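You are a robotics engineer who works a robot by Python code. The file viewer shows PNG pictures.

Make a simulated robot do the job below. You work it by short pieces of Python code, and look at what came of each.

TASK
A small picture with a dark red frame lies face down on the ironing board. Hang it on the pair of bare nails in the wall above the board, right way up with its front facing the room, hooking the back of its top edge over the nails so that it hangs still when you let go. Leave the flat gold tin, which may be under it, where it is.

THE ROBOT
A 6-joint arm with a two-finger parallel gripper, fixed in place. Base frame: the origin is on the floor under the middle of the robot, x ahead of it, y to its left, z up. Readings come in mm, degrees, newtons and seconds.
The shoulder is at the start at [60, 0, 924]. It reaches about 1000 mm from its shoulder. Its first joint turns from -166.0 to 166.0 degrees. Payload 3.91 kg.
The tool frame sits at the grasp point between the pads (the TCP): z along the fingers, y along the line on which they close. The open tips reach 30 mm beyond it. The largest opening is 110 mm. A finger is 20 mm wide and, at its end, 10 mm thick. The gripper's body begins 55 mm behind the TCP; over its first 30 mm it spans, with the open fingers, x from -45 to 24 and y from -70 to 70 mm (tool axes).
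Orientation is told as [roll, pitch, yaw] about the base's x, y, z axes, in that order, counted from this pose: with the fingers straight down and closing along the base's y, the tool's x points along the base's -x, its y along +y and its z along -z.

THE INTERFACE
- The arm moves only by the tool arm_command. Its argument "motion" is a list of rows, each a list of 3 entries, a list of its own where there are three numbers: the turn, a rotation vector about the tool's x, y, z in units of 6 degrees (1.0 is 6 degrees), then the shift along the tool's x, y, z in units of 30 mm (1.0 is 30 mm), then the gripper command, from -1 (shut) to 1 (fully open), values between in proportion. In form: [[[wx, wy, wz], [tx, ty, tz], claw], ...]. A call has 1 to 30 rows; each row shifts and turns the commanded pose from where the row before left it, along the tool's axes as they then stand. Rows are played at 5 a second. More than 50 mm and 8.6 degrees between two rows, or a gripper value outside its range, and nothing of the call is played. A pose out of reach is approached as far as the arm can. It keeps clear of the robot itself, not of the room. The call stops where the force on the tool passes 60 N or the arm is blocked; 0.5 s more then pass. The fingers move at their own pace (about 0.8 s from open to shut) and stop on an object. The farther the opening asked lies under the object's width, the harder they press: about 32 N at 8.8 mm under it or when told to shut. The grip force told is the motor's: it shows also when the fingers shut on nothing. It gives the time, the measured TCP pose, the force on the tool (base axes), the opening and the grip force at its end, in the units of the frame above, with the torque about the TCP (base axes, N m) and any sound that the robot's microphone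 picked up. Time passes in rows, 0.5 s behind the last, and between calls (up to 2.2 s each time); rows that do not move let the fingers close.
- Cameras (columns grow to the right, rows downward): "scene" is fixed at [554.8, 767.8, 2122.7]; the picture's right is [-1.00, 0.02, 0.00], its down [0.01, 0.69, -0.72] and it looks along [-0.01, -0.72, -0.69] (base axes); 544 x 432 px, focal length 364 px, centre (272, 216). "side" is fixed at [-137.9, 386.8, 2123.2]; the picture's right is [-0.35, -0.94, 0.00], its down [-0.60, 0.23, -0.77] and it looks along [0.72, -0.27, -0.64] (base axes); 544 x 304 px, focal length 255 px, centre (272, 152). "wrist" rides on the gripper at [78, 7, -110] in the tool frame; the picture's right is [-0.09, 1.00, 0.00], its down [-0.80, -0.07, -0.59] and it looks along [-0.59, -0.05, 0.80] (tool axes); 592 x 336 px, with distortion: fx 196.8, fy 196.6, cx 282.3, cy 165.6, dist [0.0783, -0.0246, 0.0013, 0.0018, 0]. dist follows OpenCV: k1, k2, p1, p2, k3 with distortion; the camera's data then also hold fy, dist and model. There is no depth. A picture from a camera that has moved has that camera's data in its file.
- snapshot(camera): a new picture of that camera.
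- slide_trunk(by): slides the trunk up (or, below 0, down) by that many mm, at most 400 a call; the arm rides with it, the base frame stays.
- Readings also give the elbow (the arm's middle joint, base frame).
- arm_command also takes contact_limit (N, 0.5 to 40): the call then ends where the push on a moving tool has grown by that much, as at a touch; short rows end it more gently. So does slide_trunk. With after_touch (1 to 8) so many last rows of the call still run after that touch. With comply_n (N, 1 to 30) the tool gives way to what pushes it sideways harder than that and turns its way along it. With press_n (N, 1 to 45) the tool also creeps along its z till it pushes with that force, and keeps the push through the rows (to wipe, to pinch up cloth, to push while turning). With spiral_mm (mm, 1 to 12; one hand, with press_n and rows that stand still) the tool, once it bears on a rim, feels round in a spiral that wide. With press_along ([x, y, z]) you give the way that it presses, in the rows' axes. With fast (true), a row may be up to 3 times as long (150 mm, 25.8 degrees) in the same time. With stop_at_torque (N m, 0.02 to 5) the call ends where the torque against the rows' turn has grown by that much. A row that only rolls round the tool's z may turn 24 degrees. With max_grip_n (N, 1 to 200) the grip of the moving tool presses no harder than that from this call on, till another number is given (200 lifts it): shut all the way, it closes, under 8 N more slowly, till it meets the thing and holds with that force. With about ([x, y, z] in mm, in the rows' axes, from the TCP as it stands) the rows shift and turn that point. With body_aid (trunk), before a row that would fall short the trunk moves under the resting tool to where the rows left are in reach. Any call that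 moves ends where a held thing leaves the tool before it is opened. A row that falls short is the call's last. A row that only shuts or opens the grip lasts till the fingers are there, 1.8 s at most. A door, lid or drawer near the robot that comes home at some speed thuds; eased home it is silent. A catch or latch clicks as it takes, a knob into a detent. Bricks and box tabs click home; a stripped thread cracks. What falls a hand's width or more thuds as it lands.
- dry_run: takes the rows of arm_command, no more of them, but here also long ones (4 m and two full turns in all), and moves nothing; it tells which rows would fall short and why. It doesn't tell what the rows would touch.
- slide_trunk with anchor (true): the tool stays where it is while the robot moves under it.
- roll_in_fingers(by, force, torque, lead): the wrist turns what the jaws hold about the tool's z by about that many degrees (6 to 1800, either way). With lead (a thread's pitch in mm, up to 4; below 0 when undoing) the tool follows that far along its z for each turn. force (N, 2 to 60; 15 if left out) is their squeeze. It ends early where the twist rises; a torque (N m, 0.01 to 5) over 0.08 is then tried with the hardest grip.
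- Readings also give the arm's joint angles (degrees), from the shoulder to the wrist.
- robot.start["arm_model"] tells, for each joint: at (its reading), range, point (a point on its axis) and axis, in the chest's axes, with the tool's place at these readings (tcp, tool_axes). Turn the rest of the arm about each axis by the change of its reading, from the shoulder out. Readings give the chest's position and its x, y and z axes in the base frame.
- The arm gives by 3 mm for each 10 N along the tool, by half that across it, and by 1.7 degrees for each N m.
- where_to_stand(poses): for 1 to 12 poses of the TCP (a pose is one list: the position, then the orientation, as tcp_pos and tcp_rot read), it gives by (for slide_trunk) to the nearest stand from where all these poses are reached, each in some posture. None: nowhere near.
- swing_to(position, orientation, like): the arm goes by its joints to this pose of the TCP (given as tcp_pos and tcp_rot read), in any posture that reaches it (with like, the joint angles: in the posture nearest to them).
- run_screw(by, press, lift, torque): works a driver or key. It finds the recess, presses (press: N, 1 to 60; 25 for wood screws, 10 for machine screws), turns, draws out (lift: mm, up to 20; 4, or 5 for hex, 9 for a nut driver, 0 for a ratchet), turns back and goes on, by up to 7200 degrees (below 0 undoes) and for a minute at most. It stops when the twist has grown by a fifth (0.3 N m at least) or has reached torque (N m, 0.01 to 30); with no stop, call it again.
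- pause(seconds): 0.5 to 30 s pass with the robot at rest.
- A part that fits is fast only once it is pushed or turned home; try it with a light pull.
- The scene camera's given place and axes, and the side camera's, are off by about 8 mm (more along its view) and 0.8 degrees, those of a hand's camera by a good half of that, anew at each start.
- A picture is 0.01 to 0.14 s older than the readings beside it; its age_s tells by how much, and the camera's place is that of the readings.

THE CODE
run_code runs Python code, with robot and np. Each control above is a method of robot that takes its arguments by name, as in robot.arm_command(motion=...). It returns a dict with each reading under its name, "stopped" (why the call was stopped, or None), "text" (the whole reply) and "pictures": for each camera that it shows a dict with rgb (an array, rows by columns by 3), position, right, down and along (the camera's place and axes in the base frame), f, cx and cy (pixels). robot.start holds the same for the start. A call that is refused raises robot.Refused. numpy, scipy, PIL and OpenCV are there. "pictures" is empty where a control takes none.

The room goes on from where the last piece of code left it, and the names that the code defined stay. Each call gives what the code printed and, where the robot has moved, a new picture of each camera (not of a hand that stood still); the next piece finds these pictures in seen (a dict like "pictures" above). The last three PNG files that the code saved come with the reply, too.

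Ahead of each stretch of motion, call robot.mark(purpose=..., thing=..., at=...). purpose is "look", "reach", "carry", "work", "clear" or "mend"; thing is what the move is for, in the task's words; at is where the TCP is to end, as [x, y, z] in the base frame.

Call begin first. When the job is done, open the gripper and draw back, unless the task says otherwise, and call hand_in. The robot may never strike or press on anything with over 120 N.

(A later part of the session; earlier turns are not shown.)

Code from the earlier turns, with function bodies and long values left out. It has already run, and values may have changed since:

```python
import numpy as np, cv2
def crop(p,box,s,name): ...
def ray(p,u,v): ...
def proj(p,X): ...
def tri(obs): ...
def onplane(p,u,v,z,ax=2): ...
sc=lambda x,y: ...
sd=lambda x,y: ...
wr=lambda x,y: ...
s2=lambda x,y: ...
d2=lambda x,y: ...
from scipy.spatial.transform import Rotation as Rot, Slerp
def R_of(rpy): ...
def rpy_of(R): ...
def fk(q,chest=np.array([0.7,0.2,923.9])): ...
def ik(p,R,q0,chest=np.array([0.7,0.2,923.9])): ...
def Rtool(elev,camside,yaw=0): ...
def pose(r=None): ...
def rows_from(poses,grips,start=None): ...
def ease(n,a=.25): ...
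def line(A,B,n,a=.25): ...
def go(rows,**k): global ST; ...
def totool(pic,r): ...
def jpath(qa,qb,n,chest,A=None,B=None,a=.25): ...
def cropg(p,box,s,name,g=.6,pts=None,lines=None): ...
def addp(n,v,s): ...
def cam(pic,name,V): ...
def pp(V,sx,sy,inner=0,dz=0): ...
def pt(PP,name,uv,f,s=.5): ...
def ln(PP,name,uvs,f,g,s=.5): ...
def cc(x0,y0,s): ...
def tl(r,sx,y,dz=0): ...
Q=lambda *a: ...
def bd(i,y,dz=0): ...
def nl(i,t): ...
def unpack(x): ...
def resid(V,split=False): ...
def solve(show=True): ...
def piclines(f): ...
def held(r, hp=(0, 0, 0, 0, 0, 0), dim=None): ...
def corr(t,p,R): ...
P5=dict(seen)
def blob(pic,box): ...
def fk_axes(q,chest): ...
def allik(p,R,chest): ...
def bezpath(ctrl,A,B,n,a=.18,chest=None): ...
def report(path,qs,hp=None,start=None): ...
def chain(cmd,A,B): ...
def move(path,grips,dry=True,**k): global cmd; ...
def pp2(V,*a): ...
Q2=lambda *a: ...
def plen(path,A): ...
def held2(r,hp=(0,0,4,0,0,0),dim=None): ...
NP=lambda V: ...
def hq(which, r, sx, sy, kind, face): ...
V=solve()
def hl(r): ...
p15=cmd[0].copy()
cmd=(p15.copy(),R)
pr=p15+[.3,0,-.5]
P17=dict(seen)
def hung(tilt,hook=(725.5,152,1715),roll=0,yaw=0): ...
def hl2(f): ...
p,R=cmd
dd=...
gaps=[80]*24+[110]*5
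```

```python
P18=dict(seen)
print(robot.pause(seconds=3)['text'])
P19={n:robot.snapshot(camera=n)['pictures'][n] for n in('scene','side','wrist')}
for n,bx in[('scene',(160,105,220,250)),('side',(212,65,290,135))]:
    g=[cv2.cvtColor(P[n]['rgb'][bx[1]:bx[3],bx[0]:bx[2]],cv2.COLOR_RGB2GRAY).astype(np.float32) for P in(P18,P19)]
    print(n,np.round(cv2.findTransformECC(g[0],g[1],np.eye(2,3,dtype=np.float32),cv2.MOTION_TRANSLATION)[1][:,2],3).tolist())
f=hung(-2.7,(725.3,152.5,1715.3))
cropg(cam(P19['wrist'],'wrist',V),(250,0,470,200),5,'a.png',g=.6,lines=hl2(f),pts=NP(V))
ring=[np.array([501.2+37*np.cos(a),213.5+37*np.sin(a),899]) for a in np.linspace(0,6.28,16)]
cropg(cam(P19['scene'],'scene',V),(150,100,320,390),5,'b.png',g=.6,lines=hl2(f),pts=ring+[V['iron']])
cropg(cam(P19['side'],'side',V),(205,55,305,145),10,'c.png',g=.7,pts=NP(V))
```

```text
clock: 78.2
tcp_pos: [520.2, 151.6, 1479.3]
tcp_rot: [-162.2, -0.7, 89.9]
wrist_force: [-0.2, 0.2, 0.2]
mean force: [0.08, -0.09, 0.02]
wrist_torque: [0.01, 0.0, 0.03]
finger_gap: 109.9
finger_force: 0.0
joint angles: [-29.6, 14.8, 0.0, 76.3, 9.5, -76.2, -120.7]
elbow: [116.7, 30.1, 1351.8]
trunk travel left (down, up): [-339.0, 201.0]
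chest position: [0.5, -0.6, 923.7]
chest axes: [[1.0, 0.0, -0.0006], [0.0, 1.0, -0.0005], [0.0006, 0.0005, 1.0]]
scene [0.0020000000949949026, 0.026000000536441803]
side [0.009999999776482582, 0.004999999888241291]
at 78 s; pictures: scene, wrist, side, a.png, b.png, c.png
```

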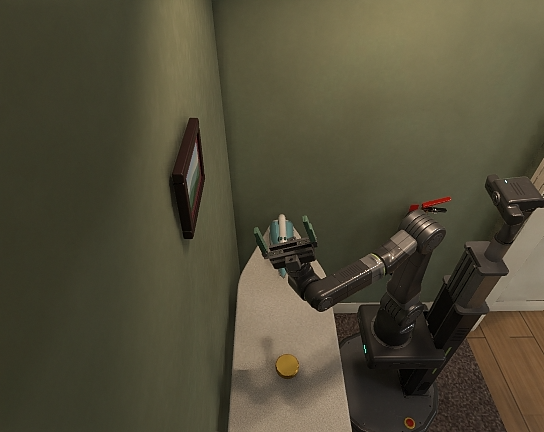

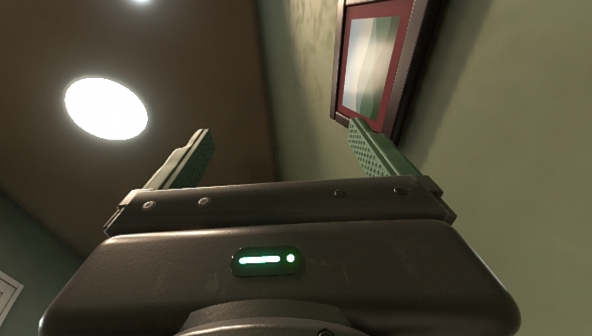

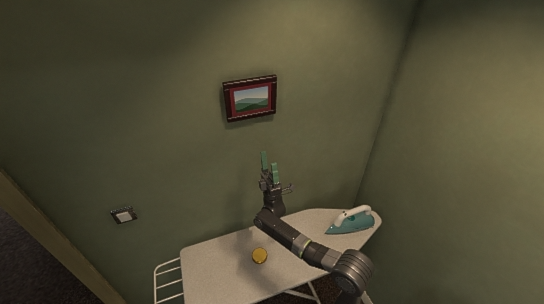

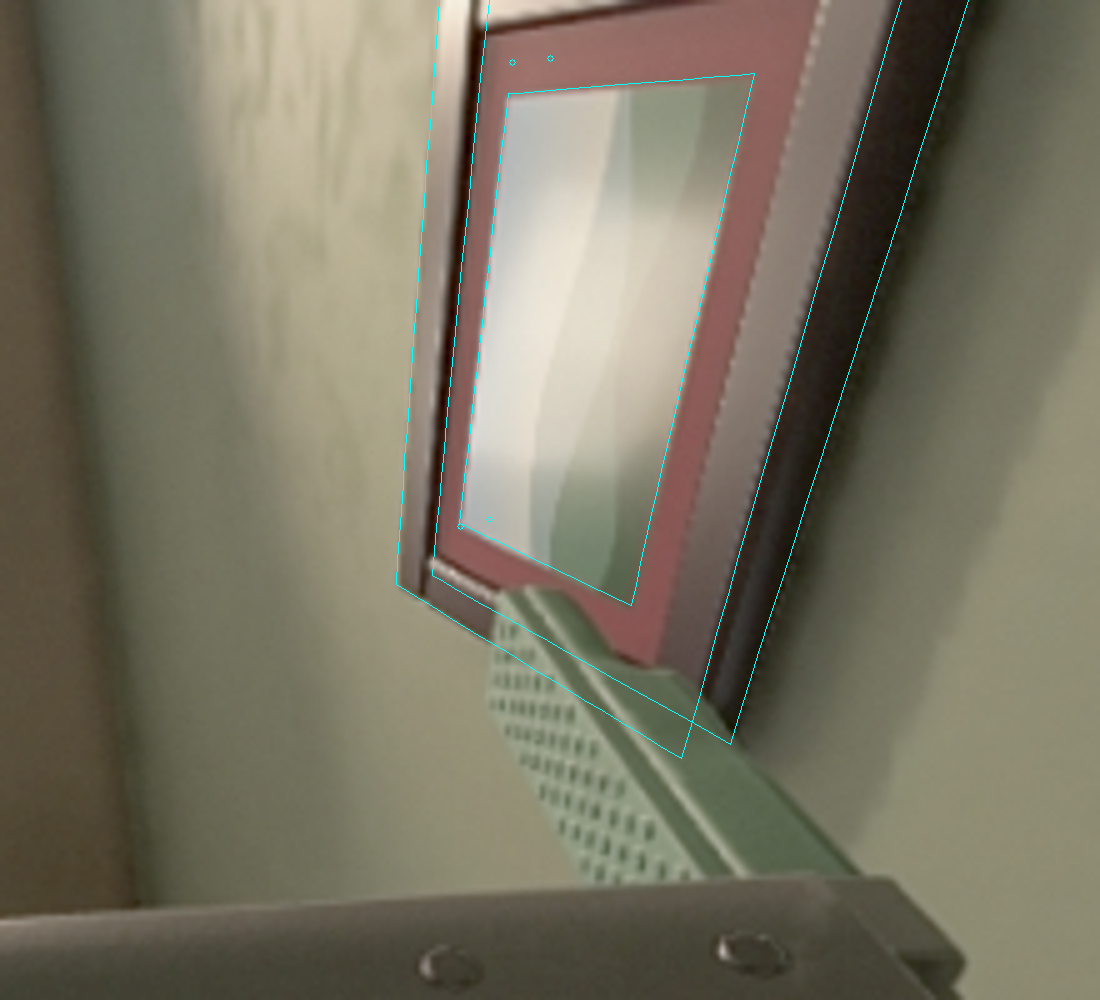

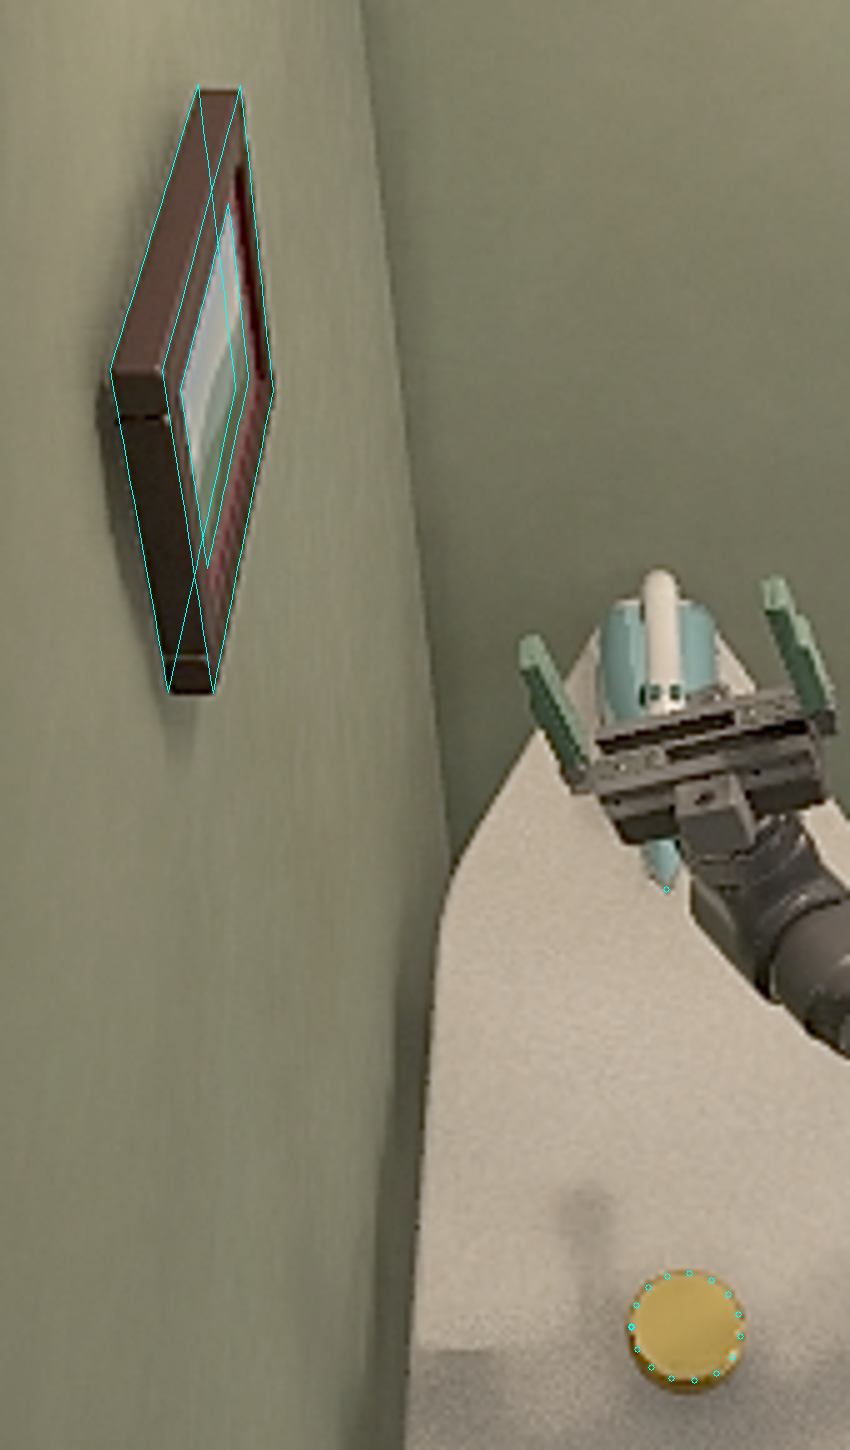

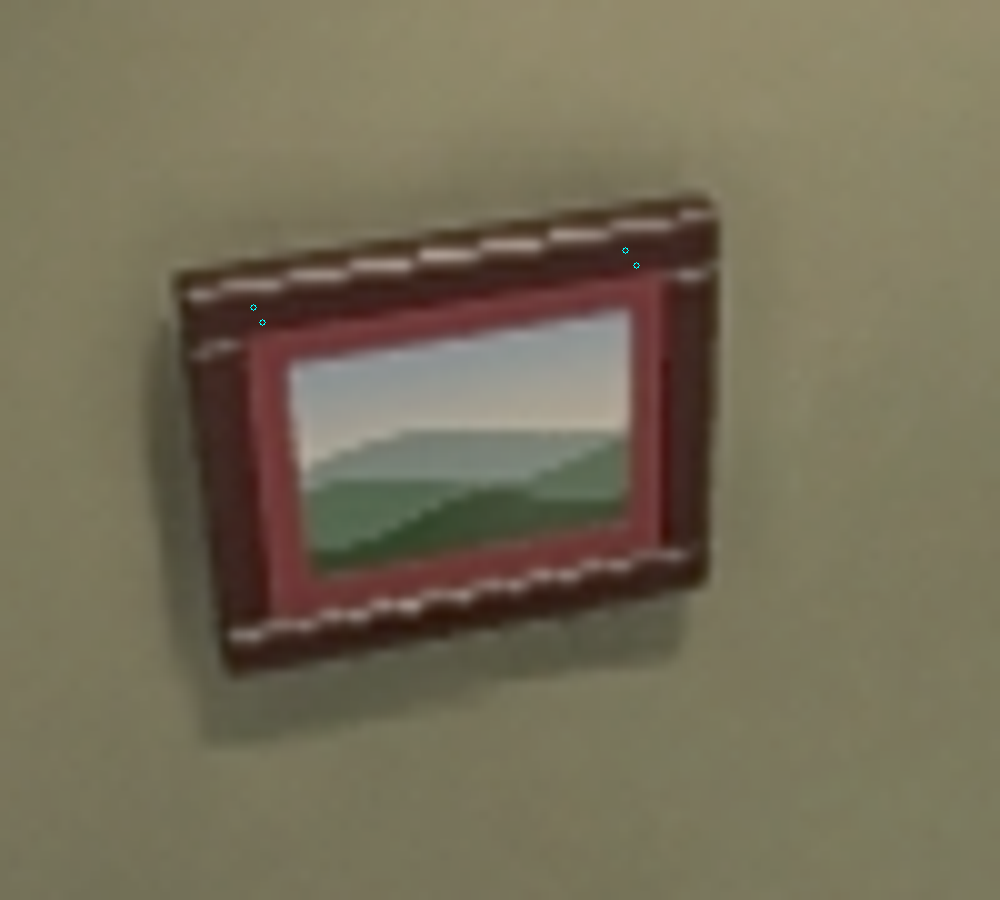

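```python
robot.pause(seconds=15)
P20={n:robot.snapshot(camera=n)['pictures'][n] for n in('scene','side')}
for n,bx in[('scene',(160,105,210,190)),('side',(212,65,290,135))]:
    g=[cv2.cvtColor(P[n]['rgb'][bx[1]:bx[3],bx[0]:bx[2]],cv2.COLOR_RGB2GRAY).astype(np.float32) for P in(P18,P20)]
    print(n,[round(float(x),3) for x in cv2.findTransformECC(g[0],g[1],np.eye(2,3,dtype=np.float32),cv2.MOTION_TRANSLATION)[1][:,2]])
for P in(P5,P20):
    a=P['scene']['rgb'][345:385,270:305].astype(float);m=a[...,2]<.55*a[...,0];v,u=np.nonzero(m);print('tin px',round(u.mean()+270,2),round(v.mean()+345,2))
```

```text
scene [0.002, -0.003]
side [-0.002, 0.003]
tin px 286.71 365.75
tin px 286.74 365.86
at 93 s; pictures: scene, wrist, side
```

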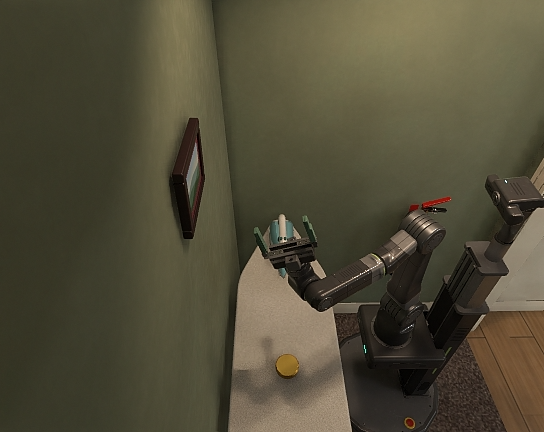

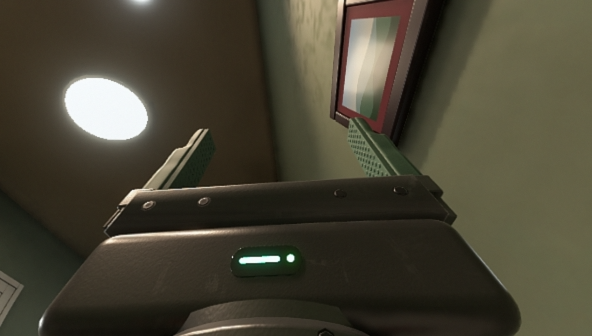

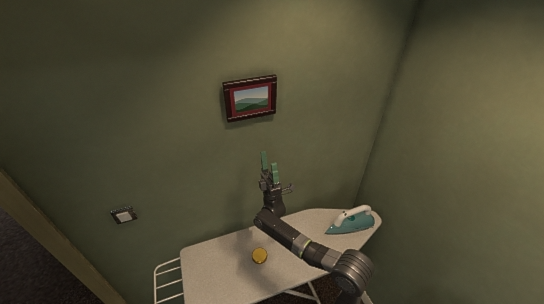

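Request:
hand_in()

```text
Handed in.
```

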